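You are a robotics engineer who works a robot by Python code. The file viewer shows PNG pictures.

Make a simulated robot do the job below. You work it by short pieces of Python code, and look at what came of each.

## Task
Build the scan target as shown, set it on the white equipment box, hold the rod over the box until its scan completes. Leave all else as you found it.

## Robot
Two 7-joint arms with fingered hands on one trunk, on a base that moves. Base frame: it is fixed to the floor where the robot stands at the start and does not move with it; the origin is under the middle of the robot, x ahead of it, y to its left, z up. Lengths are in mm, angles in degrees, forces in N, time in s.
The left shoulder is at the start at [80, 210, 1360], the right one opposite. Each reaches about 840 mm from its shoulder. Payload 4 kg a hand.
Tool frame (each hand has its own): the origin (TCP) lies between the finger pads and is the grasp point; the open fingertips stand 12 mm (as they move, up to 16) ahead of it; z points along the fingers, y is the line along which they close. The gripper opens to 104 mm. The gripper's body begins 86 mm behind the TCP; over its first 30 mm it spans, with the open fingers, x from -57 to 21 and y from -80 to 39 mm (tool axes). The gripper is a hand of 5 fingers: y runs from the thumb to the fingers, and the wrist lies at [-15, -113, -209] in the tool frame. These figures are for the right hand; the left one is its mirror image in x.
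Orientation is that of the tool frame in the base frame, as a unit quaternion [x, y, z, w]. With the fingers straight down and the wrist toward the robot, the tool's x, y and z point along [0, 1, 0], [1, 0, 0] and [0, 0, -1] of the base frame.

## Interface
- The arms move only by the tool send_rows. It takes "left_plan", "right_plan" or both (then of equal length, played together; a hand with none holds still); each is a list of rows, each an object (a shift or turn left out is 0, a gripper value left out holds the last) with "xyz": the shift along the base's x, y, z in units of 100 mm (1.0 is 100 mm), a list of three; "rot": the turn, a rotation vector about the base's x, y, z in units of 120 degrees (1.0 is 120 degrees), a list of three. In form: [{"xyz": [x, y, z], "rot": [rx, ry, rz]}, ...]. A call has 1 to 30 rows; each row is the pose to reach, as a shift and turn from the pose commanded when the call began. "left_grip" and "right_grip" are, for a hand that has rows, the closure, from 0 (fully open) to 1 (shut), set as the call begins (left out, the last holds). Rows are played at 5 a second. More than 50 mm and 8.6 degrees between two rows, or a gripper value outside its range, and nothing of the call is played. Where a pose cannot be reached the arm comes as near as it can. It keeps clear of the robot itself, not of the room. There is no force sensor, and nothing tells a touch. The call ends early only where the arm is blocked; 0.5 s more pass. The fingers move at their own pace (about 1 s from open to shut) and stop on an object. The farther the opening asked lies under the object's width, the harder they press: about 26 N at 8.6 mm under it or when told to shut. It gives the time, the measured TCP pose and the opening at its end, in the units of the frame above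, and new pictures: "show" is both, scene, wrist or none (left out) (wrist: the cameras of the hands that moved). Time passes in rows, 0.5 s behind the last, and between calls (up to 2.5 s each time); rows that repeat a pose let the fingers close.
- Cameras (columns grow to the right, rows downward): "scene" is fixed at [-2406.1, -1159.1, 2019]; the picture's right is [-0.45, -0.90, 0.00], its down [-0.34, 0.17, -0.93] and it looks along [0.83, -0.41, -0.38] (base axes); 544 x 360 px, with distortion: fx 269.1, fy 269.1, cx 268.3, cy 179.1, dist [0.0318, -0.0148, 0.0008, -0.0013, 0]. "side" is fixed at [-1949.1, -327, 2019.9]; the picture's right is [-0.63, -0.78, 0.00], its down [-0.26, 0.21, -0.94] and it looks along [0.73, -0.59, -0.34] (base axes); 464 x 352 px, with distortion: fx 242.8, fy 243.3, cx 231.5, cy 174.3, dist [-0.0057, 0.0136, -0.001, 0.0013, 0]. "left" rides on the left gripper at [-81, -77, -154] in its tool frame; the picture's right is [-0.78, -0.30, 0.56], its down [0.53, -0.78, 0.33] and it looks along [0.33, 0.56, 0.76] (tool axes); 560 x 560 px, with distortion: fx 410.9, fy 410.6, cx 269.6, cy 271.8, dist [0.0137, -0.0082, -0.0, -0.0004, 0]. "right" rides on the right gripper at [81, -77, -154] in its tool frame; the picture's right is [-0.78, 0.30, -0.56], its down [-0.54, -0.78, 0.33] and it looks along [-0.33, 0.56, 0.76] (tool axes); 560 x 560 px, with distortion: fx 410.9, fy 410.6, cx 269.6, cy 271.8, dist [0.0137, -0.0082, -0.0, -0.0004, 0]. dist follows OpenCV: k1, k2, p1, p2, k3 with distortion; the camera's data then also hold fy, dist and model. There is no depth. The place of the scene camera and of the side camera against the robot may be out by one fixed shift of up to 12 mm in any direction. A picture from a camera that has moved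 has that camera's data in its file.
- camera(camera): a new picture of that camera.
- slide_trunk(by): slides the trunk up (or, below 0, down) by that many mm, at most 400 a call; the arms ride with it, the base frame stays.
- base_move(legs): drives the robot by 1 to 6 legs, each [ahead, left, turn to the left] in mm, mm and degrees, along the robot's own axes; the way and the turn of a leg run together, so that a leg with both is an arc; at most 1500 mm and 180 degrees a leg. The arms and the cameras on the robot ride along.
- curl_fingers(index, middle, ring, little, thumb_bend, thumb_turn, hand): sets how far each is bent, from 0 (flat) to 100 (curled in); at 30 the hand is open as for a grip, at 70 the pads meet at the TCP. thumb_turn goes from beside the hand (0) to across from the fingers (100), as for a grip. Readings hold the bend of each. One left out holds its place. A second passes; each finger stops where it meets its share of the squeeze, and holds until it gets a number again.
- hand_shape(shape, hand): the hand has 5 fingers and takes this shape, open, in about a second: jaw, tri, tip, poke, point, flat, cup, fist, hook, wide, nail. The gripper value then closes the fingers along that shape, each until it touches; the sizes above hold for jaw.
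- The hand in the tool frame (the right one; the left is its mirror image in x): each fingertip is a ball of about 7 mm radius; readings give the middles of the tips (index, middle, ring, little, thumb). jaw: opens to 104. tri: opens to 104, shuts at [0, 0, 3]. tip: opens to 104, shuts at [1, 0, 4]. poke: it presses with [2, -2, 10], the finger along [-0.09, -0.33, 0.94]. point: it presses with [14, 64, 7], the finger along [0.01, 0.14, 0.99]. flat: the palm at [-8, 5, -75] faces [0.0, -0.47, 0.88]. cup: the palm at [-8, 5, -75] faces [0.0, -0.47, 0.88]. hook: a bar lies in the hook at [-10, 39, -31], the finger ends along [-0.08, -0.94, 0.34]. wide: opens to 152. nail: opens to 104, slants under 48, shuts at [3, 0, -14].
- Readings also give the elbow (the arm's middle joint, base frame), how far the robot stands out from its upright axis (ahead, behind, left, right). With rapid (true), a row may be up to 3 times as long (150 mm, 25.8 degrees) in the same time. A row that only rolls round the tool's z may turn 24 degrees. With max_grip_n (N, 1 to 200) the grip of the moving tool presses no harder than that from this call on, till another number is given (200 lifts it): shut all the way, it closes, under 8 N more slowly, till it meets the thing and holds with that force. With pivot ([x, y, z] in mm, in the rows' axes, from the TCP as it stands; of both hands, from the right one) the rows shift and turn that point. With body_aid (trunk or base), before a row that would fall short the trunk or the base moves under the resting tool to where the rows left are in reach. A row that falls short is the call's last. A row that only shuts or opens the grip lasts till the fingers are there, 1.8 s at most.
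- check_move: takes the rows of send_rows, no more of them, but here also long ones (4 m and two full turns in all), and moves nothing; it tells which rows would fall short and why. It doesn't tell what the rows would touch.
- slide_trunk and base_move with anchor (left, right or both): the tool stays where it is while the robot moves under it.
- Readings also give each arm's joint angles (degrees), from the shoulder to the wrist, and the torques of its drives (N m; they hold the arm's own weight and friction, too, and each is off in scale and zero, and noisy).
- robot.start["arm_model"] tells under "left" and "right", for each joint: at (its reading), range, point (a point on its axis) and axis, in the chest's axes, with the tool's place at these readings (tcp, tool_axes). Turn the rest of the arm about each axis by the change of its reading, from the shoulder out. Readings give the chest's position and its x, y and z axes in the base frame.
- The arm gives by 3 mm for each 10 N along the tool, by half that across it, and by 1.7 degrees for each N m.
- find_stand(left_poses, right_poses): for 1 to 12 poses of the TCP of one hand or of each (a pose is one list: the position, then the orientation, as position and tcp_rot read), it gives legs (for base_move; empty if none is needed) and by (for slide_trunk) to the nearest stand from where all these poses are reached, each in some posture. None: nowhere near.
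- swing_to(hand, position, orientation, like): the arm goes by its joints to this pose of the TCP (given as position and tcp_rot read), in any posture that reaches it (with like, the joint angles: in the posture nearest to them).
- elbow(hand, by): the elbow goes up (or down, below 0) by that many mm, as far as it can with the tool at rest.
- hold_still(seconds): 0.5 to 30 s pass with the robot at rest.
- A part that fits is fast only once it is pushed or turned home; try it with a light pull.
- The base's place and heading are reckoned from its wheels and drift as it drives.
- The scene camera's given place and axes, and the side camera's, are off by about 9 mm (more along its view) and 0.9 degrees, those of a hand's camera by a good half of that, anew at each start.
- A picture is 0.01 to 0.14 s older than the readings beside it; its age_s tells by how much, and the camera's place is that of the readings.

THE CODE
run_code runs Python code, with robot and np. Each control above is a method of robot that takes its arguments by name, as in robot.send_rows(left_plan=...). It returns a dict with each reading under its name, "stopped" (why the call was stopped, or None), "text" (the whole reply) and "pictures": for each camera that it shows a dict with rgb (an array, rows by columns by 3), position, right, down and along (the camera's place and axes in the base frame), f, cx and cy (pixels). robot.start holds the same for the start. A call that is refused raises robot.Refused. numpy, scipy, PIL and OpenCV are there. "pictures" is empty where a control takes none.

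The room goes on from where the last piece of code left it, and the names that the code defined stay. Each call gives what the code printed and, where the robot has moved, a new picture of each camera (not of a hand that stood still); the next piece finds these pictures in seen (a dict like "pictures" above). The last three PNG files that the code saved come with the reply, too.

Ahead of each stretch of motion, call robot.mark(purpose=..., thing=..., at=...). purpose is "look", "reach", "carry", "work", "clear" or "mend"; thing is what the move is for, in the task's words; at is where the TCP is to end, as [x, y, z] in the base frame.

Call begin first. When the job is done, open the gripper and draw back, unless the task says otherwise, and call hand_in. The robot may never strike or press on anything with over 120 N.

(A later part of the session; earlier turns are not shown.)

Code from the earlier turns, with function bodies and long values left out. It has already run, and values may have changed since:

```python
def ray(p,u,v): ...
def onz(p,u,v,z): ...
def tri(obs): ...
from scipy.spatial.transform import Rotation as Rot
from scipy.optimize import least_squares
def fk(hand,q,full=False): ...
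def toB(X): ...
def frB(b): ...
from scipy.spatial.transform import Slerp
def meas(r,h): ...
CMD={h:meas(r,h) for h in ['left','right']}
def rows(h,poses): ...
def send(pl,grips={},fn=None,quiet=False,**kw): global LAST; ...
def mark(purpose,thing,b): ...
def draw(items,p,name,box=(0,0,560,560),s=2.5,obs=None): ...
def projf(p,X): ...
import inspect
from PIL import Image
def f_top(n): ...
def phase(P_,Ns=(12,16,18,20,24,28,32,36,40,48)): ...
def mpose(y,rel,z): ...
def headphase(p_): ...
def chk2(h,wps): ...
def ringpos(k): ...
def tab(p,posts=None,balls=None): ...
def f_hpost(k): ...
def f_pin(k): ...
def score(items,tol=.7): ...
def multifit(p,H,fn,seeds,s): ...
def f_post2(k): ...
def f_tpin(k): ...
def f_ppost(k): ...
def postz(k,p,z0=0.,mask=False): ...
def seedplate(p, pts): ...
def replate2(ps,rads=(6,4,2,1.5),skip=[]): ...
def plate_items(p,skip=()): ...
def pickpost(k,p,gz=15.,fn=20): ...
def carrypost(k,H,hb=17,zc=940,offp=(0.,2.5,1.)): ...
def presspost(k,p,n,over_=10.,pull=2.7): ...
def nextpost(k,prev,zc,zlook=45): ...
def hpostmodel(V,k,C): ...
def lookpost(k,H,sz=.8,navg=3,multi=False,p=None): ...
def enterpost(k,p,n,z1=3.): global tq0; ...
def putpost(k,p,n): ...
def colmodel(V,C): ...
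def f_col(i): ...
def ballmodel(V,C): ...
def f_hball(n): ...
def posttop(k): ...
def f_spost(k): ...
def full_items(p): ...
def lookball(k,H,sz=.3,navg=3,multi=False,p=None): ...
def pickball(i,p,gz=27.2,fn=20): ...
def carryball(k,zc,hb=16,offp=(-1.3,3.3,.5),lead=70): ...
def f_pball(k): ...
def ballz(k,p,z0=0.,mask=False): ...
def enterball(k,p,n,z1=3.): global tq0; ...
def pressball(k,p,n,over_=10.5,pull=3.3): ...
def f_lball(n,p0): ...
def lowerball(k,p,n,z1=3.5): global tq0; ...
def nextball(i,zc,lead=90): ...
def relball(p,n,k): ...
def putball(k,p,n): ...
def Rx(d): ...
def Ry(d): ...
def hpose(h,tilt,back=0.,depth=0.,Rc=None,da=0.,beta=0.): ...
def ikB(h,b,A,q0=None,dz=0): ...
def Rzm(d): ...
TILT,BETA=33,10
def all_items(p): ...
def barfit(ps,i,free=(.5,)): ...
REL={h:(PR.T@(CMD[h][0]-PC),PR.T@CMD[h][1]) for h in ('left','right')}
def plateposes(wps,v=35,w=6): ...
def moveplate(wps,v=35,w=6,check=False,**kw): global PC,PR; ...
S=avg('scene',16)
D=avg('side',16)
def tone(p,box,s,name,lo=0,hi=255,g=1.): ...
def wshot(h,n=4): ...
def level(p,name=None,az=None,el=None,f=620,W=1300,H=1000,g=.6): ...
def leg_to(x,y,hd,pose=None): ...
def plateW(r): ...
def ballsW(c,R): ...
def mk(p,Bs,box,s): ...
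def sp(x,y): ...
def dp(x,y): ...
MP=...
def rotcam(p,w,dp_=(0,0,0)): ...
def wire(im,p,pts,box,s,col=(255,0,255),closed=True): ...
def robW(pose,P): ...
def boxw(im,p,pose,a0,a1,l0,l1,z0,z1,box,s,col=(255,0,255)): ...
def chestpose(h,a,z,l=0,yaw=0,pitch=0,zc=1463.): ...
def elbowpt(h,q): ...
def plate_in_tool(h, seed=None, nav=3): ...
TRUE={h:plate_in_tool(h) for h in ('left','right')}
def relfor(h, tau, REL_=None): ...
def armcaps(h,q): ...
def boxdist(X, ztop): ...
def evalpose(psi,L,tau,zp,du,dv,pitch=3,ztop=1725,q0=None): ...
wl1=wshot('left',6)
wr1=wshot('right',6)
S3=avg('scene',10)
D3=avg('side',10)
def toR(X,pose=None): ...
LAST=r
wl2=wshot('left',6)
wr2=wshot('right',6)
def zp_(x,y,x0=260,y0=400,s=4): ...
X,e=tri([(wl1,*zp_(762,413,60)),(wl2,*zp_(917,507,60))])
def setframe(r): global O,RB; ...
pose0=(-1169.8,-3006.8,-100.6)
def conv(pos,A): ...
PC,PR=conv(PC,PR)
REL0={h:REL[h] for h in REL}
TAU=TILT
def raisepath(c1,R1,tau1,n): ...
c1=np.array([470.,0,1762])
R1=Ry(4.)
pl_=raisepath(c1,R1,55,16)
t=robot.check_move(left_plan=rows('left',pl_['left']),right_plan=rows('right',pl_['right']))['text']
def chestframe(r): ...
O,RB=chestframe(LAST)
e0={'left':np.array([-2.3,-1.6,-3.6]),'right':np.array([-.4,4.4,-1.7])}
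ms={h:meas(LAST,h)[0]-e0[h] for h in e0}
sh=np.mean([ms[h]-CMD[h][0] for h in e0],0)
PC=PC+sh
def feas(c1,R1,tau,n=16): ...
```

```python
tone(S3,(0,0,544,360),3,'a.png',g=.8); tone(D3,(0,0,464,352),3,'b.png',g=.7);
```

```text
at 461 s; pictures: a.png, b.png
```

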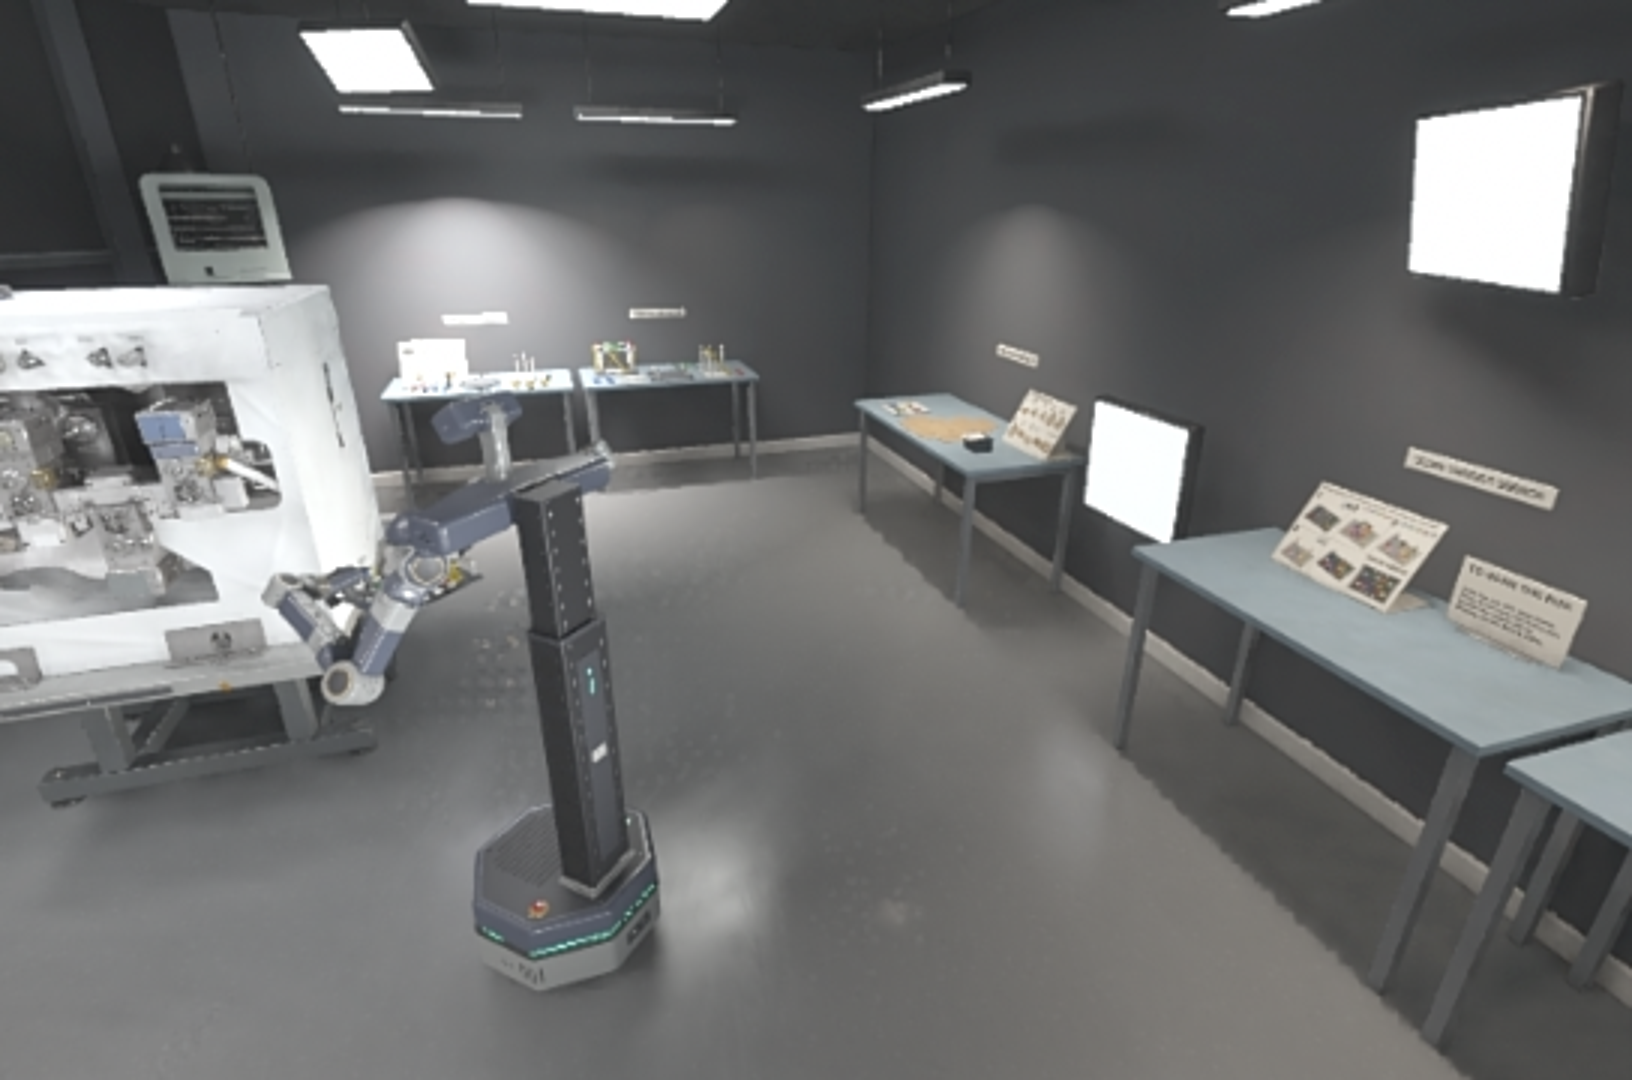

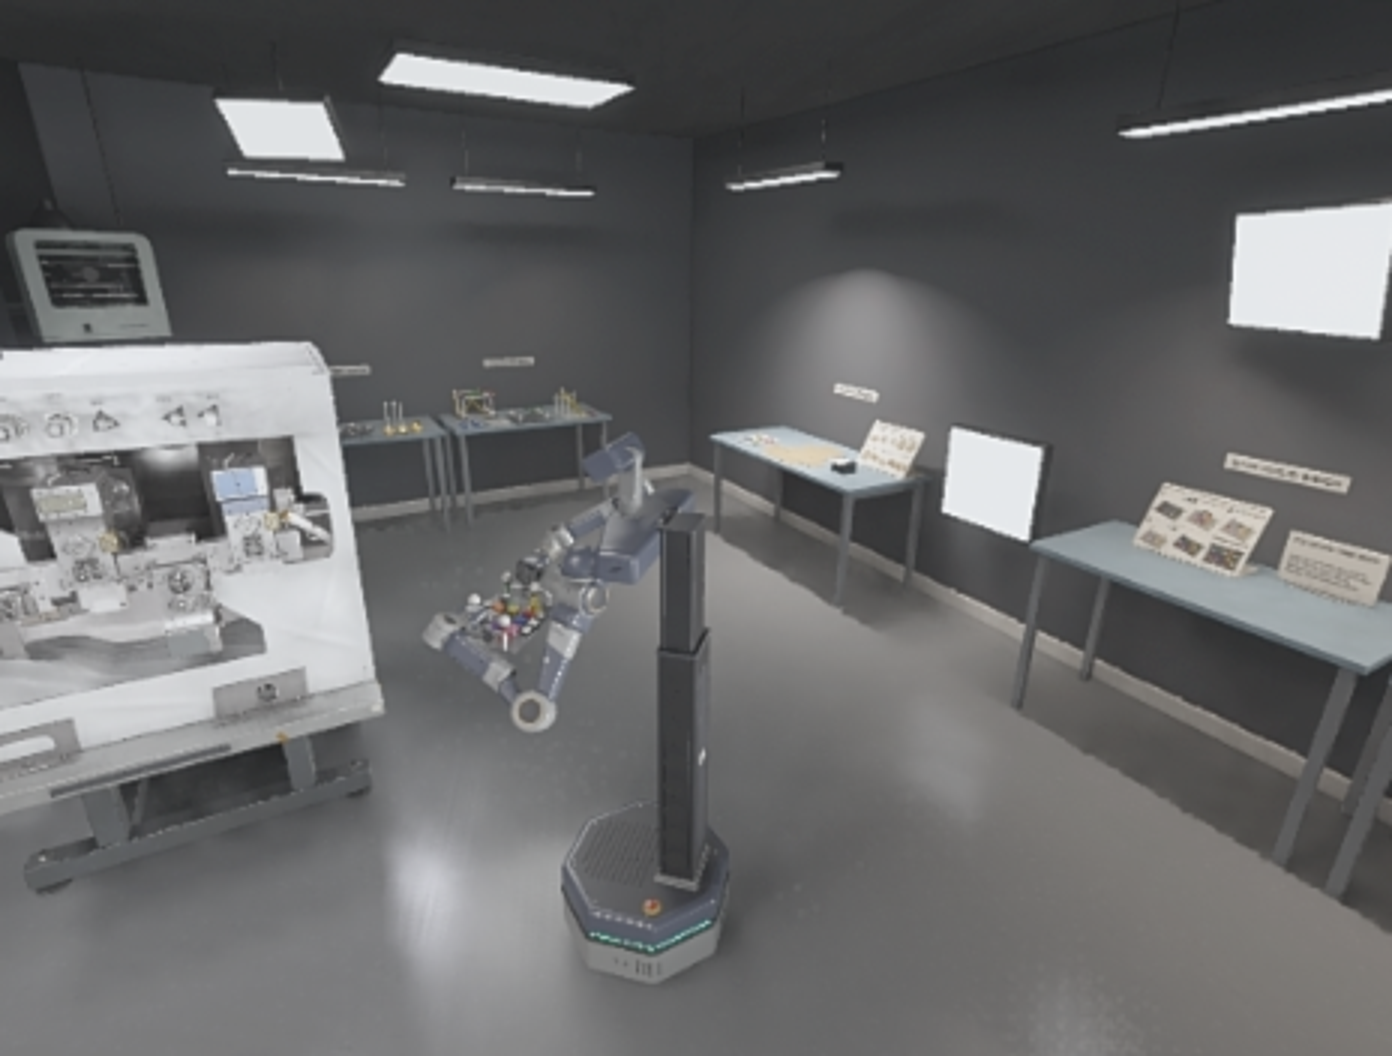

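```python
t3=lambda u:((u[0]+.5)/3-.5,(u[1]+.5)/3-.5)
obs_=[((1133,549),(1031,545),851),((1479,752),(1367,667),851),((1277,529),(1115,521),851),((1119,748),(1017,707),0),((1376,990),(1281,863),0),((958,603),(838,607),0),
((971,474),(848,492),'b'),((855,402),(711,435),'b'),((758,375),(611,416),'c'),
((1098,401),(951,426),'d'),((1188,430),(1042,448),'d'),((1171,542),(1030,541),'e'),((1085,505),(943,512),'e'),((1416,120),(1236,215),None),((1409,270),(1231,324),None),
((865,106),(727,187),'f'),((341,110),(229,174),'f'),((735,121),(594,193),'f'),((301,34),(216,99),None),((432,89),(344,158),None),((539,905),(652,904),None)]
OB=[(t3(a),t3(b),z) for a,b,z in obs_]+[(sp(*MP['faceBR'][0]),dp(*MP['faceBR'][1]),652),(sp(*MP['topFR'][0]),dp(*MP['topFR'][1]),None),(sp(*MP['topBR'][0]),dp(*MP['topBR'][1]),None)]+[(sp(*MP[k][0]),dp(*MP[k][1]),None) for k in ('orange','gold','blueTL','openTR','tri')]
iF=len(obs_); vert=[(9,12),(10,11),(13,14),(iF,iF+1)]
X0=np.array([tri([(S3,*a),(D3,*b)])[0] for a,b,z in OB])
def res(x):
    qs=[rotcam(S3,x[:3],x[6:9]),rotcam(D3,x[3:6],x[9:12])]; X=x[12:].reshape(-1,3); out=[x[:6]/.8,x[6:12]/8]
    for j in (0,1): out.append(((projf(qs[j],X)-np.array([o[j] for o in OB]))/.35).ravel())
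    zs={}
    for i,o in enumerate(OB):
        if isinstance(o[2],str): zs.setdefault(o[2],[]).append(X[i,2])
        elif o[2] is not None: out.append([(X[i,2]-o[2])/4])
    for v in zs.values(): out.append((np.array(v)-np.mean(v))/5)
    for i,j in vert: out.append((X[i,:2]-X[j,:2])/6)
    return np.concatenate(out)
o=least_squares(res,np.r_[np.zeros(12),X0.ravel()],loss='soft_l1',x_scale=np.r_[np.ones(6)*.1,np.ones(6)*5,np.ones(X0.size)*20]); x=o.x; print(x[:12].round(2),o.cost)
X=x[12:].reshape(-1,3); print(X[iF:].round()); print(X[:9].round()); cov=np.linalg.inv(o.jac.T@o.jac); print('sd ztop',np.sqrt(cov[12+3*(iF+1)+2,12+3*(iF+1)+2]))
CALS=(x[:3].copy(),x[6:9].copy()); CALD=(x[3:6].copy(),x[9:12].copy())
```

```text
[  0.12   0.26  -0.25  -0.78   0.24  -0.06  -2.28 -11.05  -4.43   2.28  11.05   4.12] 39.84792851673335
[[  446.  -846.   654.]
 [  446.  -850.  1707.]
 [ 1324. -1004.  1710.]
 [  347.  -535.   620.]
 [  488.  -252.  1295.]
 [  427.  -514.  1458.]
 [  451.  -734.  1528.]
 [  513.  -308.  1616.]]
[[ -530. -3443.   851.]
 [-1721. -3241.   849.]
 [ -625. -4097.   849.]
 [ -582. -3489.     0.]
 [-1679. -3299.     1.]
 [  705. -3661.     1.]
 [  674. -3643.   763.]
 [ 2281. -3911.   767.]
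 [ 3102. -3545.   836.]]
sd ztop 9.496108652289585
at 461 s; pictures: none, as the robot has not moved
```

```python
c1=np.array([475.,0,1742]); R1=Ry(4.); tau=57
t=feas(c1,R1,tau,20); print(t)
if t.startswith('every'):
    pl_=raisepath(c1,R1,tau,20); mark('carry','scan target',pl_['right'][-1][0])
    r=send(pl_); PC,PR,TAU=c1,R1,tau
    for h in REL: REL[h]=relfor(h,TAU,REL0)
    print(r['left_fingertips'],r['right_fingertips']); print(r['left_joint angles'],r['right_joint angles'],r['stands out'],toB(r['left_elbow']).round(),toB(r['right_elbow']).round(),r['chest position'])
    wl3=wshot('left',6); wr3=wshot('right',6); level(wl3,'a.png',el=-5,g=.8); level(wr3,'b.png',el=-5,g=.8)
```

```text
every row is in reach
left at [ 477.3  127.1 1781.2] err [-1.3 -5.8 -3.3] rot err [ 1.19  0.23 -0.78] open 0.0
right at [ 479.1 -129.6 1781.6] err [ 0.8  8.7 -1.2] rot err [-0.87  0.47 -0.15] open 0.2
[[-8.1, 5.8, 3.3], [8.0, -2.2, 2.1], [24.8, -4.3, -66.5], [37.4, -4.8, -70.1], [-1.9, -0.5, 0.8]] [[8.8, 1.0, 2.8], [-9.1, -3.1, 1.7], [-25.0, -3.8, -65.4], [-36.8, -5.8, -71.0], [0.8, -5.6, 1.9]]
[30.0, 107.9, -17.0, 45.1, 125.3, -88.0, -32.5] [30.7, 107.5, -17.3, 46.0, -54.5, 87.1, 147.9] [539.0, 270.0, 431.0, 435.0] [ 320.  363. 1540.] [ 321. -363. 1538.] [-445.9, -1381.3, 1467.4]
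at 468 s; pictures: scene, right, left, side, a.png, b.png
```

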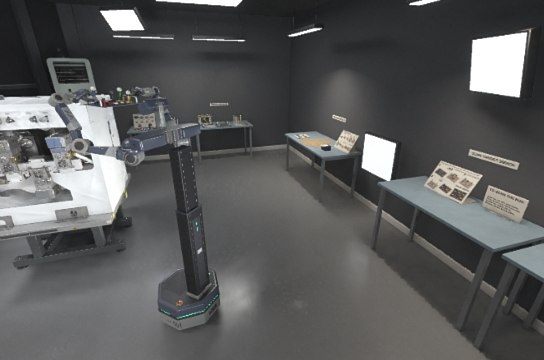

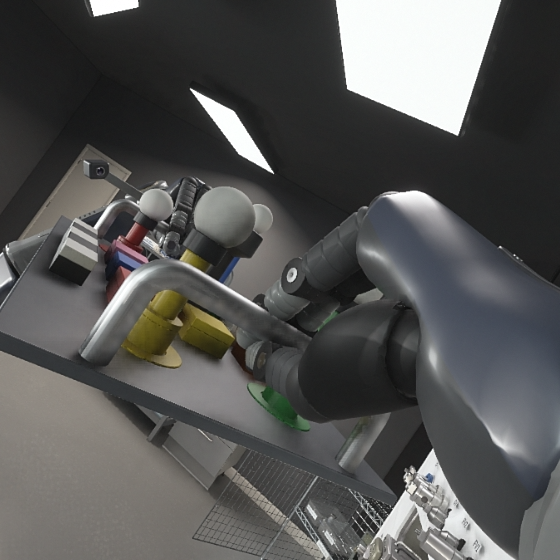

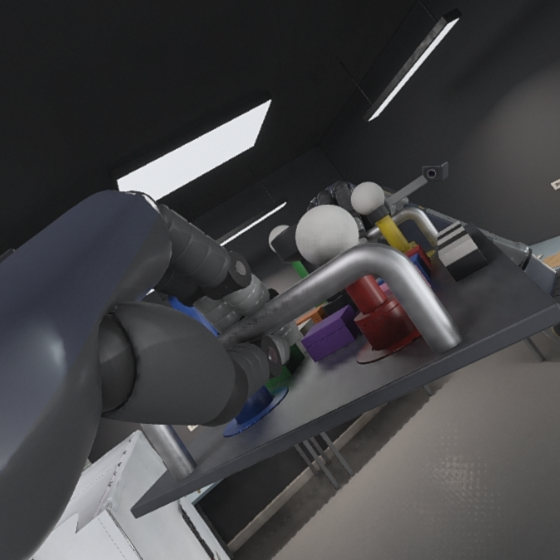

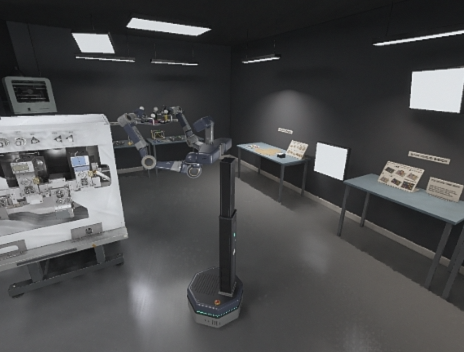

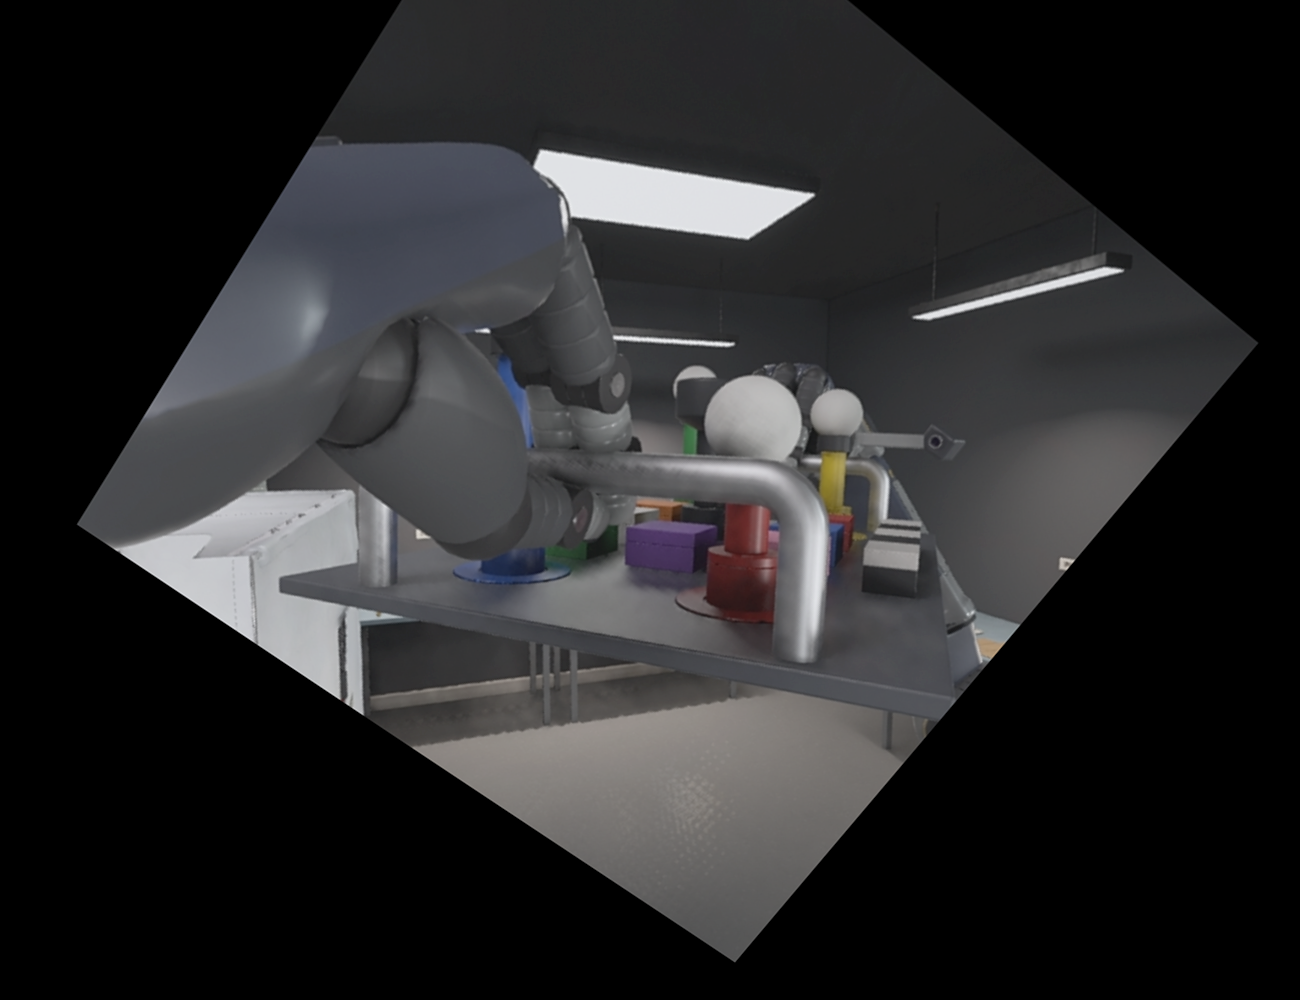

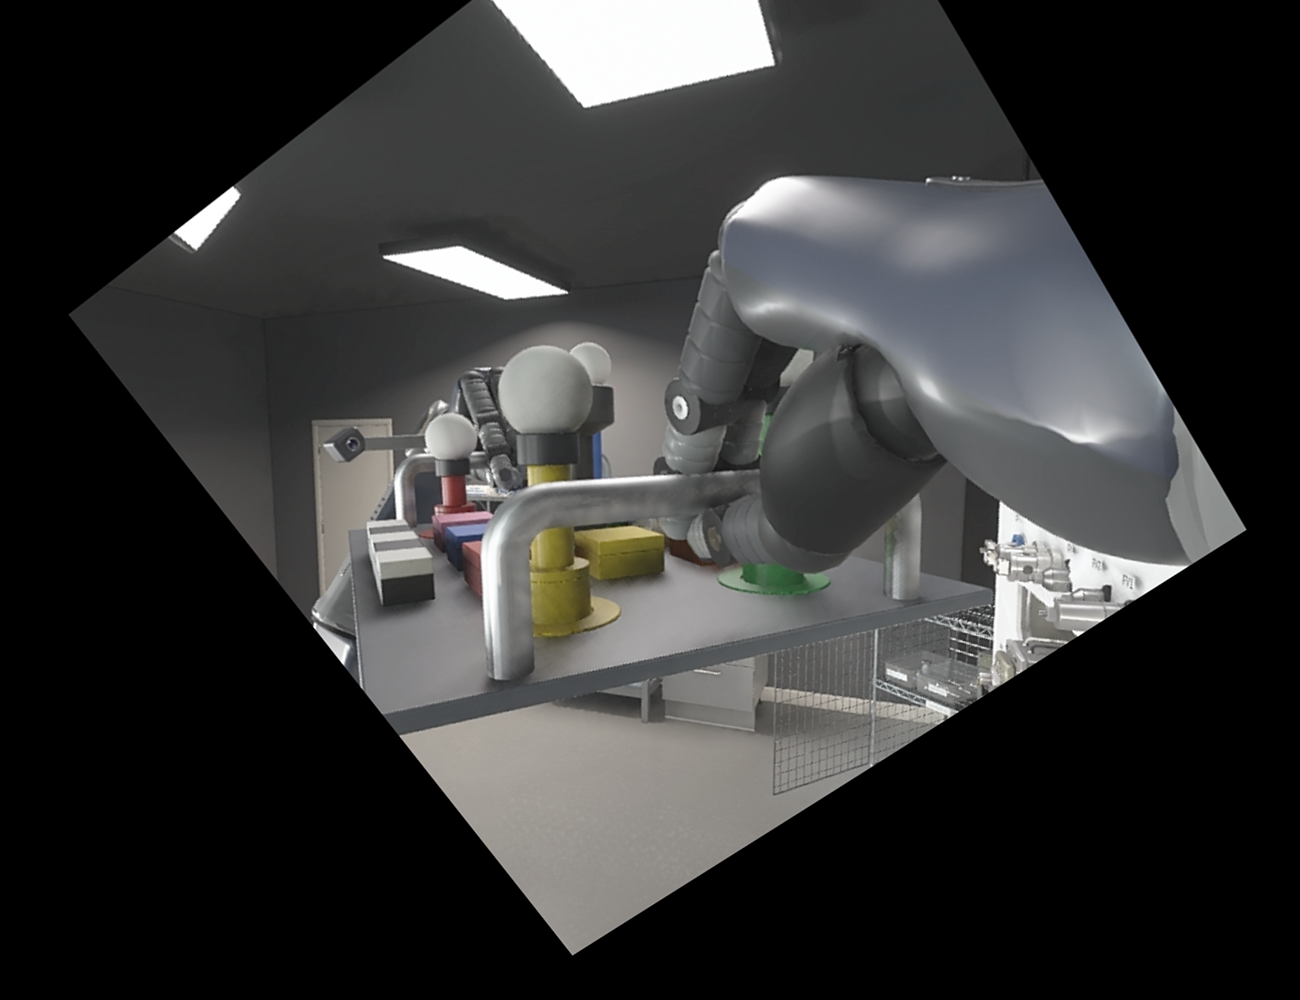

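```python
qa=level(wl3,None,el=-5); qb=level(wr3,None,el=-5)
def rayB(q,u,v): return toB(q['position']),ray(q,u,v)@RB
Kc=np.array([1008.-3.35,-117.+7])  # corner in chest-based frame
for nm,uv in (('corner',(252,556)),('corner low',(257,640))):
    o_,d=rayB(qa,*uv); t_=((Kc-o_[:2])@d[:2])/(d[:2]@d[:2]); print(nm,(o_+t_*d).round(),'cam',o_.round())
for z in (1695,1707,1720): print(z,toB(onz(qa,252,556,z)).round(),toB(onz(qa,354,490,z)).round())
# true plate pose from the hand cameras
for h in ('left','right'):
    t,A=TRUE[h]; s_=1 if h=='left' else -1; bar=np.array([t[0],s_*139,41.2]); Rr=Rx(-s_*(TAU-TILT)); seed=(bar+Rr@(t-bar),Rr@A)
    TRUE2=globals().get('TRUE2',{}); TRUE2[h]=plate_in_tool(h,seed); t,A=TRUE2[h]
    w_={'left':wl3,'right':wr3}[h]; Rw=RB.T@w_['A']@A.T; cw=toB(w_['T'])-Rw@t
    print(h,'plate at',cw.round(1),Rot.from_matrix(Rw).as_rotvec(degrees=True).round(1),'bar in tool',(A.T@(np.array([t[0],s_*139,41.2])-t)).round(1))
Image.fromarray(np.hstack([draw(*plate_in_tool.d[h],None,s=1.4) for h in TRUE])).save('a.png')
a=tone(wl3,(30,410,230,560),4,None,g=1.8); b=tone(wr3,(330,410,530,560),4,None,g=1.8); Image.fromarray(np.hstack([a,b])).save('b.png')
```

```text
corner [1004. -111. 1687.] cam [ 378.  290. 1798.]
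corner low [1004. -111. 1599.] cam [ 378.  290. 1798.]
1695 [ 958.  -81. 1695.] [1610. -745. 1695.]
1707 [ 890.  -38. 1707.] [1467. -625. 1707.]
1720 [ 817.    9. 1720.] [1312. -495. 1720.]
left [225, 225, 209, 177, 166, 147] [ 0.2 -0.7 -1.4  0.5  0.3 -0.3]
left plate at [ 478.1   -0.1 1748.5] [ 0.9 -2.1  0.6] bar in tool [  0.9   3.9 -16.5]
right [207, 180, 171, 168, 154, 151] [ 2.1  0.9 -0.1 -1.5 -1.8  0.6]
right plate at [ 476.9   -2.2 1747.6] [1.  0.4 0.4] bar in tool [ -1.6  -2.4 -13.5]
at 468 s; pictures: a.png, b.png
```

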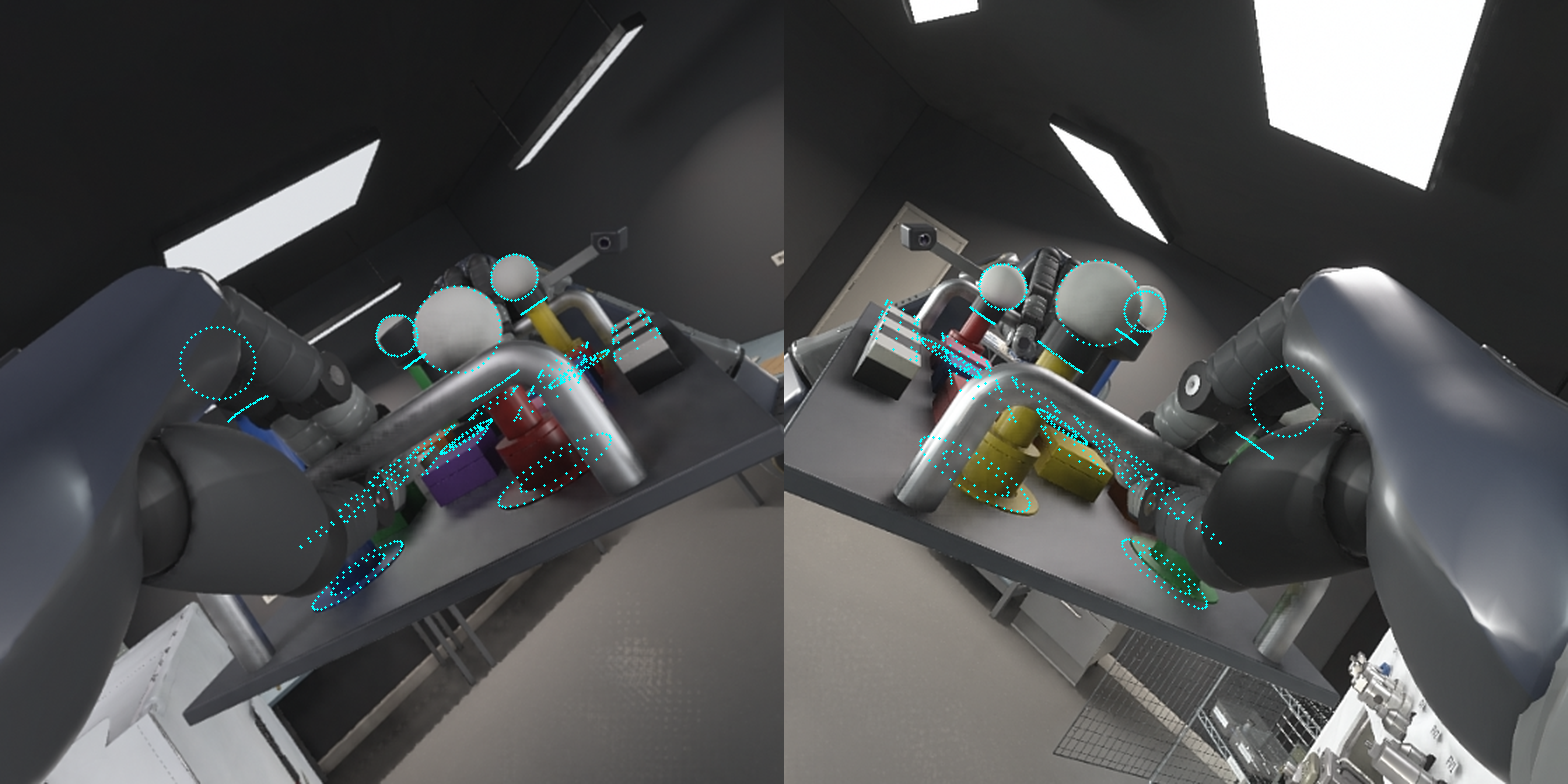

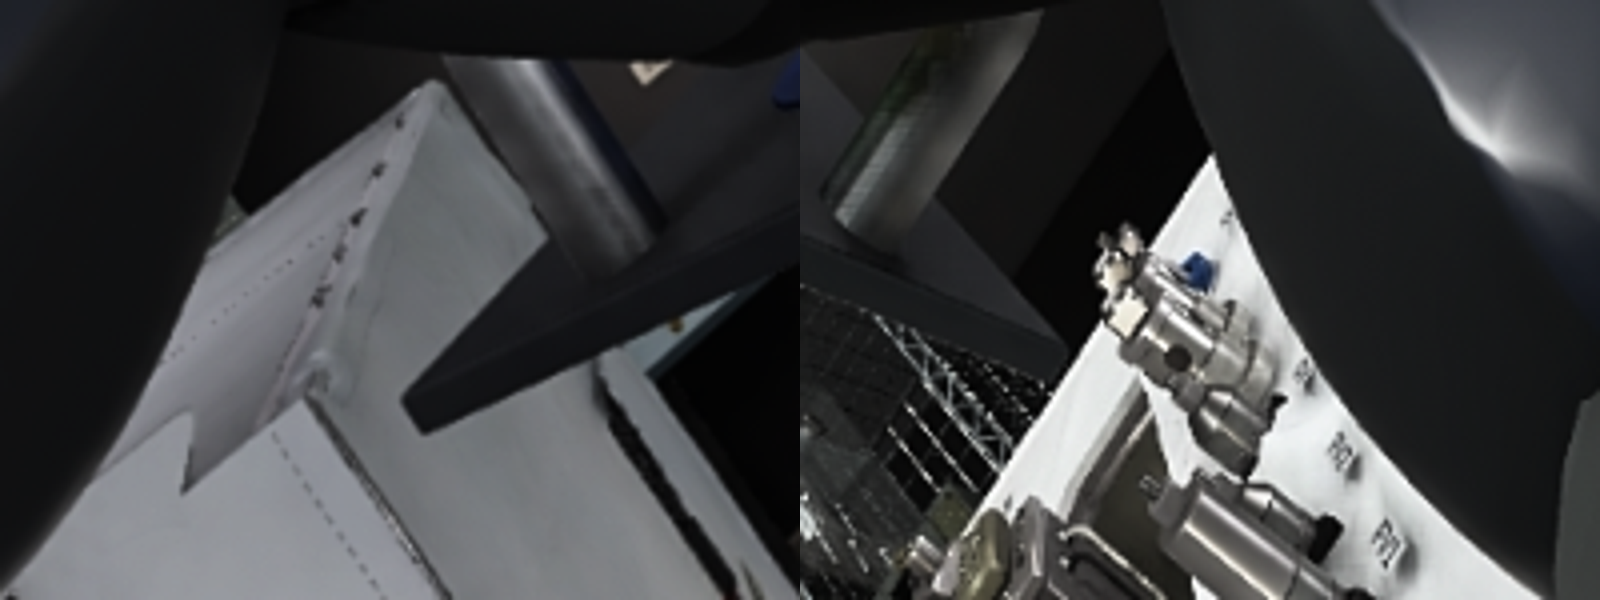

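```python
PSI=46.5   # angle between my heading and the face normal
def Mframe(K,psi):
    u=np.array([np.cos(np.radians(-psi)),np.sin(np.radians(-psi)),0]); v=np.array([-u[1],u[0],0]); return np.r_[K,0],np.array([u,v,[0,0,1]]).T
KM,RM=Mframe(Kc,PSI)
def toM(b): return (np.array(b)-KM)@RM
def rayM(p,uv): return toM(toB(p['position'])),ray(p,*uv)@RB@RM
def hit(p,uv,ax,val): o_,d=rayM(p,uv); return o_+d*(val-o_[ax])/d[ax]
zr=lambda x,y:zp_(x-800,y,330,410); zl=lambda x,y:zp_(x,y,30,410)
for nm,tip,base in (('FV1',(1150,510),(1365,600)),('FV2',(1222,480),(1335,530)),('3',(1185,395),(1280,405)),('4',(1105,320),(1275,350))):
    b_=hit(wr3,zr(*base),0,0); print(nm,b_.round(),hit(wr3,zr(*tip),1,b_[1]).round())
print('left edge',hit(wr3,zr(1213,155),0,0).round())
for nm,uv in (('lip foot',(183,492)),('lip top',(192,412)),('lip along',(100,475)),('corner',(305,395))): print(nm,hit(wl3,zl(*uv),0,0).round())
for nm,uv in (('side mid',(365,240)),('back',(433,80))): print(nm,hit(wl3,zl(*uv),1,0).round())
print('check face pts',[toM(np.array(x)-[3.35,-7,0]).round() for x in ((1373,241,640),(1557,433,661),(1319,209,759),(1175,-304,650))])
def clear_at(dx,dy,dpsi=0,dz=0):
    out={}
    for h in ('left','right'):
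        q=LAST[h+'_joint angles']; L=[]
        for a,b,r_ in armcaps(h,q):
            X=toM(np.linspace(a,b,12)@Rzm(dpsi).T+[dx,dy,1465+dz]); d=boxdist(X,1707).min()-r_
            dv=min(np.linalg.norm(X-np.array([uu,vv,1616]),axis=1).min() for vv in (275,360,545) for uu in (-30,-70))-r_-25
            L.append((round(d),round(dv)))
        out[h]=L
    c=np.array([477,-1,0])@Rzm(dpsi).T+[dx,dy,0]; cs=[toM(c+Rzm(dpsi)@[a,l,0])[:2].round().tolist() for a,l in ((-105,150),(-105,-150))]
    return out,toM(c).round(),cs,'corner in robot',((KM-[dx,dy,0])@Rzm(dpsi)).round()
for dx,dy,dp2 in ((810,-112,0),(815,-125,0),(820,-135,3),(820,-150,6)): print(dx,dy,dp2,*clear_at(dx,dy,dp2))
```

```text
FV1 [   0.  347. 1605.] [ -90.  347. 1574.]
FV2 [   0.  430. 1606.] [ -52.  430. 1589.]
3 [   0.  631. 1606.] [ -45.  631. 1574.]
4 [   0.  711. 1620.] [ -93.  711. 1565.]
left edge [   0. 1303. 1653.]
lip foot [   0.   49. 1688.]
lip top [   0.   33. 1709.]
lip along [   0.   67. 1712.]
corner [   0.    1. 1687.]
side mid [ 236.    0. 1692.]
back [ 816.    0. 1697.]
check face pts [array([ -8., 511., 640.]), array([-21., 777., 661.]), array([-22., 450., 759.]), array([251.,  -8., 650.])]
810 -112 0 {'left': [(116, 48), (57, -1), (65, 133), (97, 133), (56, 137), (49, 129)], 'right': [(102, 453), (40, 501), (62, 428), (87, 478), (56, 356), (49, 416)]} [197. 203.   0.] [[15.0, 230.0], [233.0, 23.0]] corner in robot [195.   2.   0.]
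815 -125 0 {'left': [(103, 39), (45, -15), (63, 132), (88, 133), (56, 144), (49, 134)], 'right': [(107, 462), (45, 514), (62, 441), (90, 490), (56, 368), (49, 429)]} [209. 197.   0.] [[28.0, 225.0], [246.0, 18.0]] corner in robot [190.  15.   0.]
820 -135 3 {'left': [(118, 51), (63, 0), (65, 132), (98, 134), (56, 137), (49, 128)], 'right': [(85, 457), (20, 505), (59, 431), (78, 481), (56, 359), (49, 419)]} [202. 211.   0.] [[19.0, 228.0], [247.0, 34.0]] corner in robot [186.  15.   0.]
820 -150 6 {'left': [(132, 66), (81, 15), (68, 131), (107, 136), (56, 132), (49, 124)], 'right': [(70, 459), (4, 500), (56, 424), (72, 477), (56, 351), (49, 412)]} [193. 216.   0.] [[10.0, 224.0], [248.0, 42.0]] corner in robot [188.  20.   0.]
at 468 s; pictures: none, as the robot has not moved
```

```python
Sc,Dc=rotcam(S,*CALS),rotcam(D,*CALD)
K0=np.array([446,-848.]); uW=np.array([np.cos(np.radians(-10.2)),np.sin(np.radians(-10.2))]); vW=np.array([-uW[1],uW[0]])
def WtoM(X): return np.array([(X[:2]-K0)@uW,(X[:2]-K0)@vW,X[2]])
for nm,a,b in (('FV1',(243,437),(383,403)),('FV2',(183,437),(320,405)),('3',(52,437),(190,412)),('blue TL',(249,541),(391,508)),('blue BR',(337,587),(470,551)),('gold',(76,655),(200,636)),('gold R',(378,632),(497,597)),('rod end',(510,678),(603,630)),('low block',(232,852),(340,822))):
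    X,e=tri([(Sc,*sp(*a)),(Dc,*dp(*b))]); print(nm,WtoM(X).round(),e)
a=tone(S,(15,105,75,150),14,None,g=1.8); b=tone(D,(25,125,85,170),14,None,g=1.8); Image.fromarray(np.hstack([a,b])).save('a.png')
def ikq2(h,T,A,q0,q2):
    def f(x):
        q=np.r_[x[0],q2,x[1:]]; t,a=fk(h,q); return np.r_[t-T,Rot.from_matrix(a@A.T).as_rotvec()*300]
    o=least_squares(f,np.delete(q0,1)+[3,-10,0,8,0,0]); return np.r_[o.x[0],q2,o.x[1:]],np.linalg.norm(o.fun)
for h in ('left','right'):
    q0=np.array(LAST[h+'_joint angles']); T,A=fk(h,q0)
    for dz in (0,-15):
        for q2 in (108,111,114):
            q,e=ikq2(h,T+[0,0,dz],A,q0,q2); P=fk(h,q,True)[2]; print(h,dz,q.round(),round(e,1),'elbow',(P[3]+[0,0,1465]).round(),'wrist',(P[5]+[0,0,1465]).round())
```

```text
FV1 [ -30.  311. 1608.] [[-0.0, -0.3], [0.0, 0.3]]
FV2 [ -16.  392. 1609.] [[-0.0, -0.2], [0.0, 0.2]]
3 [ -29.  544. 1616.] [[0.0, 0.1], [-0.0, -0.1]]
blue TL [ -78.  325. 1458.] [[0.0, -0.0], [0.0, 0.0]]
blue BR [ -73.  235. 1377.] [[0.0, 0.1], [-0.0, -0.1]]
gold [ -64.  594. 1294.] [[0.0, 0.4], [-0.0, -0.3]]
gold R [ -42.  211. 1290.] [[0.0, 0.4], [-0.0, -0.4]]
rod end [  17.   66. 1182.] [[0.0, -0.1], [0.0, 0.1]]
low block [-72. 485. 956.] [[0.0, -0.1], [0.0, 0.1]]
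left 0 [ 30. 108. -18.  45. 126. -88. -33.] 0.0 elbow [ 325.  364. 1540.] wrist [ 463.  366. 1807.]
left 0 [ 37. 111. -33.  45. 144. -83. -38.] 0.0 elbow [ 298.  393. 1557.] wrist [ 463.  366. 1807.]
left 0 [ 41. 114. -43.  45. 156. -80. -42.] 0.0 elbow [ 278.  407. 1574.] wrist [ 463.  366. 1807.]
left -15 [ 38. 108. -32.  49. 143. -82. -37.] 0.0 elbow [ 299.  398. 1542.] wrist [ 463.  366. 1792.]
left -15 [ 42. 111. -42.  49. 154. -79. -42.] 0.0 elbow [ 279.  413. 1559.] wrist [ 463.  366. 1792.]
left -15 [ 45. 114. -50.  49. 164. -78. -46.] 0.0 elbow [ 262.  421. 1576.] wrist [ 463.  366. 1792.]
right 0 [ 32. 108. -20.  46. -51.  86. 147.] 0.0 elbow [ 319. -370. 1541.] wrist [ 461. -364. 1806.]
right 0 [ 38. 111. -34.  46. -35.  81. 142.] 0.0 elbow [ 294. -395. 1558.] wrist [ 461. -364. 1806.]
right 0 [ 42. 114. -44.  46. -23.  79. 138.] 0.0 elbow [ 274. -408. 1575.] wrist [ 461. -364. 1806.]
right -15 [ 39. 108. -33.  50. -36.  80. 142.] 0.0 elbow [ 295. -400. 1543.] wrist [ 461. -364. 1791.]
right -15 [ 43. 111. -42.  50. -25.  78. 138.] 0.0 elbow [ 275. -414. 1560.] wrist [ 461. -364. 1791.]
right -15 [ 46. 114. -50.  50. -15.  77. 134.] 0.0 elbow [ 258. -421. 1576.] wrist [ 461. -364. 1791.]
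at 468 s; pictures: a.png
```

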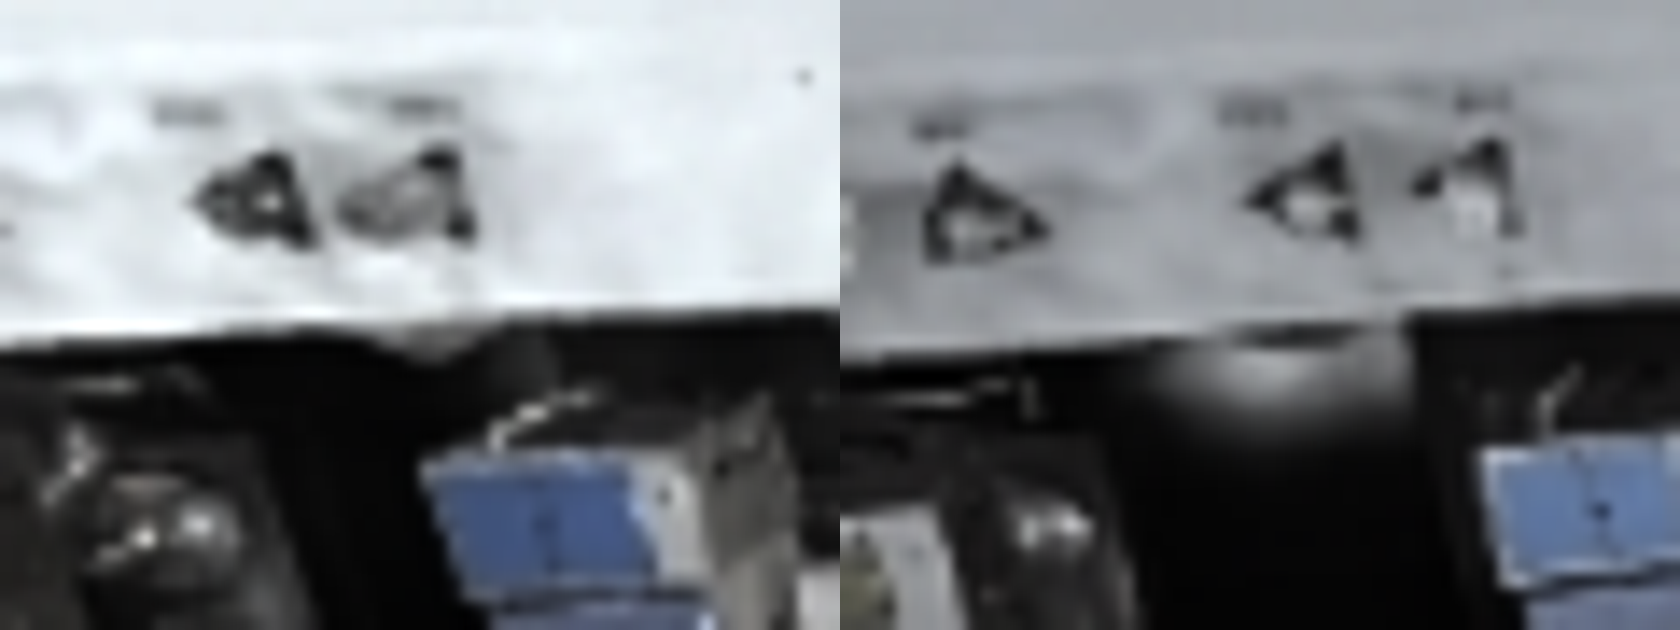

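```python
for h,s_ in (('left',1),('right',-1)):
    t,A=REL0[h]; REL0[h]=(t+[0,-s_*5.5,0],A); REL[h]=relfor(h,TAU,REL0)
mark('carry','scan target',PC+[0,-133,32])
r=moveplate([(PC+[0,0,-8],None,5)])
for h in ('left','right'):
    r=robot.elbow(hand=h,by=22); LAST=r
    print(h,r[h+'_joint angles'],toB(r[h+'_elbow']).round(),(meas(r,h)[0]-CMD[h][0]).round(1),r['stopped'],r['text'].split('\n')[0])
print(r['left_fingertips'],r['right_fingertips'])
def clear_at(dx,dy,dpsi=0,dz=0):
    out={}
    for h in ('left','right'):
        q=LAST[h+'_joint angles']; L=[]
        for a,b,r_ in armcaps(h,q)[:3]:
            X=toM(np.linspace(a,b,20)@Rzm(dpsi).T+[dx,dy,1465+dz]); d=boxdist(X,1710 if h=='left' else 1695).min()-r_
            dv=min(np.linalg.norm(X-np.array([uu,vv,1602]),axis=1).min() for vv,uu in ((315,-75),(335,-75),(315,-40),(400,-45),(545,-40)))-r_-22
            db=np.linalg.norm(np.c_[np.maximum(-80-X[:,0],0),np.maximum(np.maximum(220-X[:,1],X[:,1]-340),0),np.maximum(X[:,2]-1480,0)],axis=1).min()-r_
            L.append((round(d),round(dv),round(db)))
        out[h]=L
    c=np.array([477,-1,0])@Rzm(dpsi).T+[dx,dy,0]; cs=[toM(c+Rzm(dpsi)@[a,l,0])[:2].round().tolist() for a,l in ((-105,150),(-105,-150))]
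    return out,toM(c).round(),cs,'corner in robot',((KM-[dx,dy,0])@Rzm(dpsi)).round()
for dx,dy,dp2 in ((810,-112,0),(815,-125,0),(820,-135,2),(820,-150,4)): print(dx,dy,dp2,*clear_at(dx,dy,dp2))
```

```text
left at [ 474.4  126.6 1774.5] err [-4.2 -0.8 -2. ] rot err [ 0.64  0.37 -0.52] open 0.0
right at [ 474.5 -127.  1774.9] err [-3.7  5.7  0.1] rot err [-0.01  0.42 -0.1 ] open 0.2
left [8.6, 107.4, 25.2, 48.5, 77.3, -107.0, -27.3] [ 365.  246. 1538.] [-4.5 -1.7 -2.6] None clock: 472.4
right [4.4, 108.8, 34.1, 49.9, -113.3, 110.9, 151.8] [ 362. -222. 1549.] [-1.8  8.4 -0.1] None clock: 474.2
[[-8.5, 3.7, 4.2], [8.6, -3.2, 0.9], [24.8, -4.3, -66.5], [37.4, -4.8, -70.1], [-1.0, -0.3, 0.4]] [[7.5, -0.1, 2.4], [-9.1, -5.9, 1.4], [-25.0, -3.8, -65.4], [-36.8, -5.8, -71.0], [-0.3, -6.0, 2.2]]
810 -112 0 {'left': [(4, -6, -11), (9, -60, 7), (53, 134, 286)], 'right': [(-27, 394, 202), (-22, 399, 207), (64, 459, 332)]} [197. 203.   0.] [[15.0, 230.0], [233.0, 23.0]] corner in robot [195.   2.   0.]
815 -125 0 {'left': [(-9, -6, -15), (-4, -57, 7), (51, 132, 285)], 'right': [(-21, 407, 207), (-16, 412, 212), (64, 471, 334)]} [209. 197.   0.] [[28.0, 225.0], [246.0, 18.0]] corner in robot [190.  15.   0.]
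820 -135 2 {'left': [(-4, -5, -15), (1, -53, 7), (53, 133, 285)], 'right': [(-32, 404, 197), (-27, 409, 202), (62, 467, 328)]} [208. 205.   0.] [[26.0, 226.0], [251.0, 27.0]] corner in robot [185.  19.   0.]
820 -150 4 {'left': [(0, -1, -13), (5, -60, 7), (54, 133, 283)], 'right': [(-36, 405, 193), (-31, 410, 198), (60, 467, 325)]} [206. 206.   0.] [[24.0, 220.0], [255.0, 30.0]] corner in robot [187.  27.   0.]
at 474 s; pictures: scene, right, left, side
```

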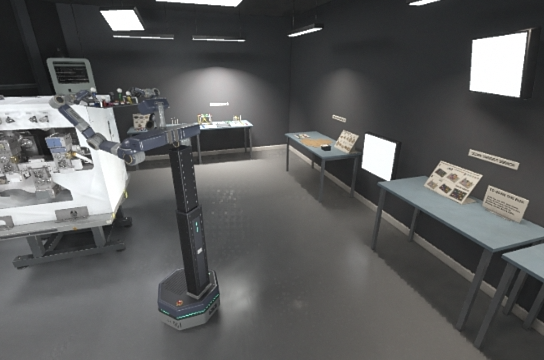

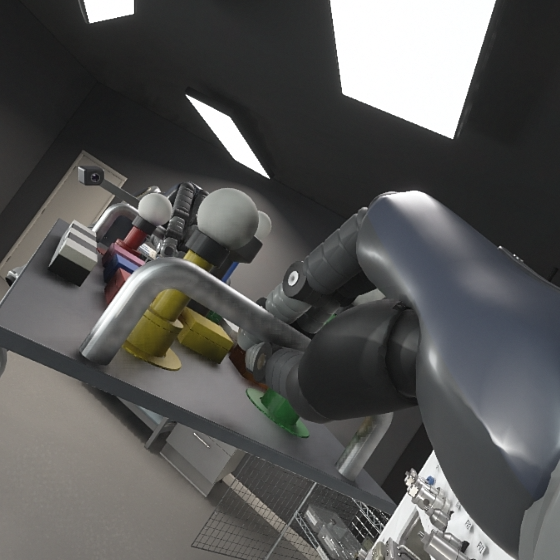

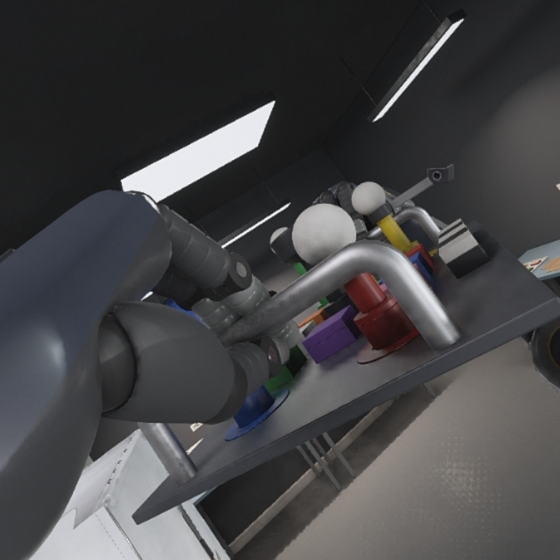

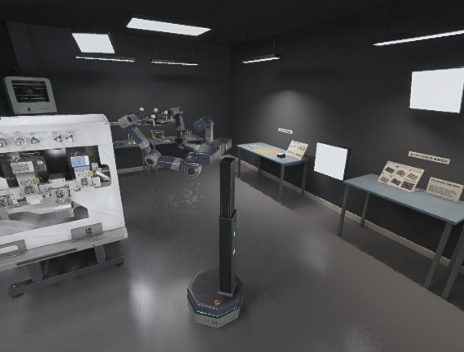

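```python
import inspect
for h in ('left','right'):
    q=np.array(LAST[h+'_joint angles']); T,A=fk(h,q)
    print(h,T.round(1), [ (j['range']) for j in robot.start['arm_model'][h]['joints']] if 'joints' in robot.start['arm_model'][h] else robot.start['arm_model'][h].keys())
    qq=q.copy()
    for q3 in range(int(q[2])+20,-70,-8):
        def f(x):
            q_=np.r_[x[:2],q3,x[2:]]; t,a=fk(h,q_); return np.r_[t-T,Rot.from_matrix(a@A.T).as_rotvec()*300]
        o=least_squares(f,np.delete(qq,2)); qq=np.r_[o.x[:2],q3,o.x[2:]]
        _,_,P=fk(h,qq,True); print(q3,qq.round(0),(P[3]+[0,0,1465]).round(0),round(np.linalg.norm(o.fun),1))
```

```text
left [468.4 126.4 310.7] dict_keys(['at', 'range', 'point', 'axis', 'slides', 'tcp', 'tool_axes'])
45 [  -1.  113.   45.   49.   53. -116.  -32.] [ 358.  195. 1570.] 0.0
37 [   3.  110.   37.   49.   63. -113.  -30.] [ 364.  214. 1555.] 0.0
29 [   7.  108.   29.   49.   73. -109.  -28.] [ 366.  236. 1542.] 0.0
21 [  11.  106.   21.   49.   82. -105.  -27.] [ 366.  258. 1532.] 0.0
13 [  15.  105.   13.   49.   91. -101.  -27.] [ 363.  282. 1525.] 0.0
5 [ 19. 104.   5.  49. 100. -97. -27.] [ 357.  306. 1521.] 0.0
-3 [ 23. 104.  -3.  49. 109. -93. -28.] [ 348.  329. 1520.] 0.0
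-11 [ 27. 105. -11.  49. 118. -89. -30.] [ 337.  351. 1523.] 0.0
-19 [ 32. 106. -19.  49. 128. -85. -32.] [ 323.  371. 1530.] 0.0
-27 [ 36. 108. -27.  49. 137. -82. -35.] [ 308.  388. 1539.] 0.0
-35 [ 39. 110. -35.  49. 147. -80. -38.] [ 292.  403. 1551.] 0.0
-43 [ 43. 112. -43.  49. 157. -78. -42.] [ 275.  414. 1566.] 0.0
-51 [ 46. 115. -51.  49. 167. -77. -46.] [ 257.  421. 1583.] 0.0
-59 [ 49. 119. -59.  49. 177. -76. -50.] [ 240.  424. 1601.] 0.0
-67 [ 51. 123. -67.  49. 187. -76. -55.] [ 224.  423. 1620.] 0.0
right [ 470.1 -125.2  311. ] dict_keys(['at', 'range', 'point', 'axis', 'slides', 'tcp', 'tool_axes'])
54 [  -4.  116.   54.   50. -139.  119.  145.] [ 349. -174. 1588.] 0.0
46 [  -1.  113.   46.   50. -128.  116.  148.] [ 358. -190. 1570.] 0.0
38 [   3.  110.   38.   50. -118.  113.  151.] [ 364. -209. 1554.] 0.0
30 [   6.  108.   30.   50. -108.  109.  153.] [ 367. -231. 1541.] 0.0
22 [ 10. 106.  22.  50. -99. 105. 154.] [ 367. -254. 1530.] 0.0
14 [ 14. 104.  14.  50. -90. 101. 154.] [ 364. -278. 1522.] 0.0
6 [ 19. 104.   6.  50. -81.  96. 154.] [ 358. -302. 1518.] 0.0
-2 [ 23. 104.  -2.  50. -72.  92. 153.] [ 349. -325. 1517.] 0.0
-10 [ 27. 104. -10.  50. -63.  88. 151.] [ 338. -348. 1520.] 0.0
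-18 [ 32. 105. -18.  50. -54.  85. 149.] [ 324. -368. 1526.] 0.0
-26 [ 36. 107. -26.  50. -44.  82. 146.] [ 309. -386. 1535.] 0.0
-34 [ 40. 109. -34.  50. -34.  79. 143.] [ 292. -401. 1547.] 0.0
-42 [ 43. 111. -42.  50. -24.  77. 139.] [ 275. -413. 1562.] 0.0
-50 [ 46. 115. -50.  50. -14.  75. 135.] [ 257. -420. 1579.] 0.0
-58 [ 49. 118. -58.  50.  -4.  75. 130.] [ 240. -424. 1598.] 0.0
-66 [ 51. 122. -66.  50.   7.  75. 126.] [ 223. -423. 1617.] 0.0
at 474 s; pictures: none, as the robot has not moved
```

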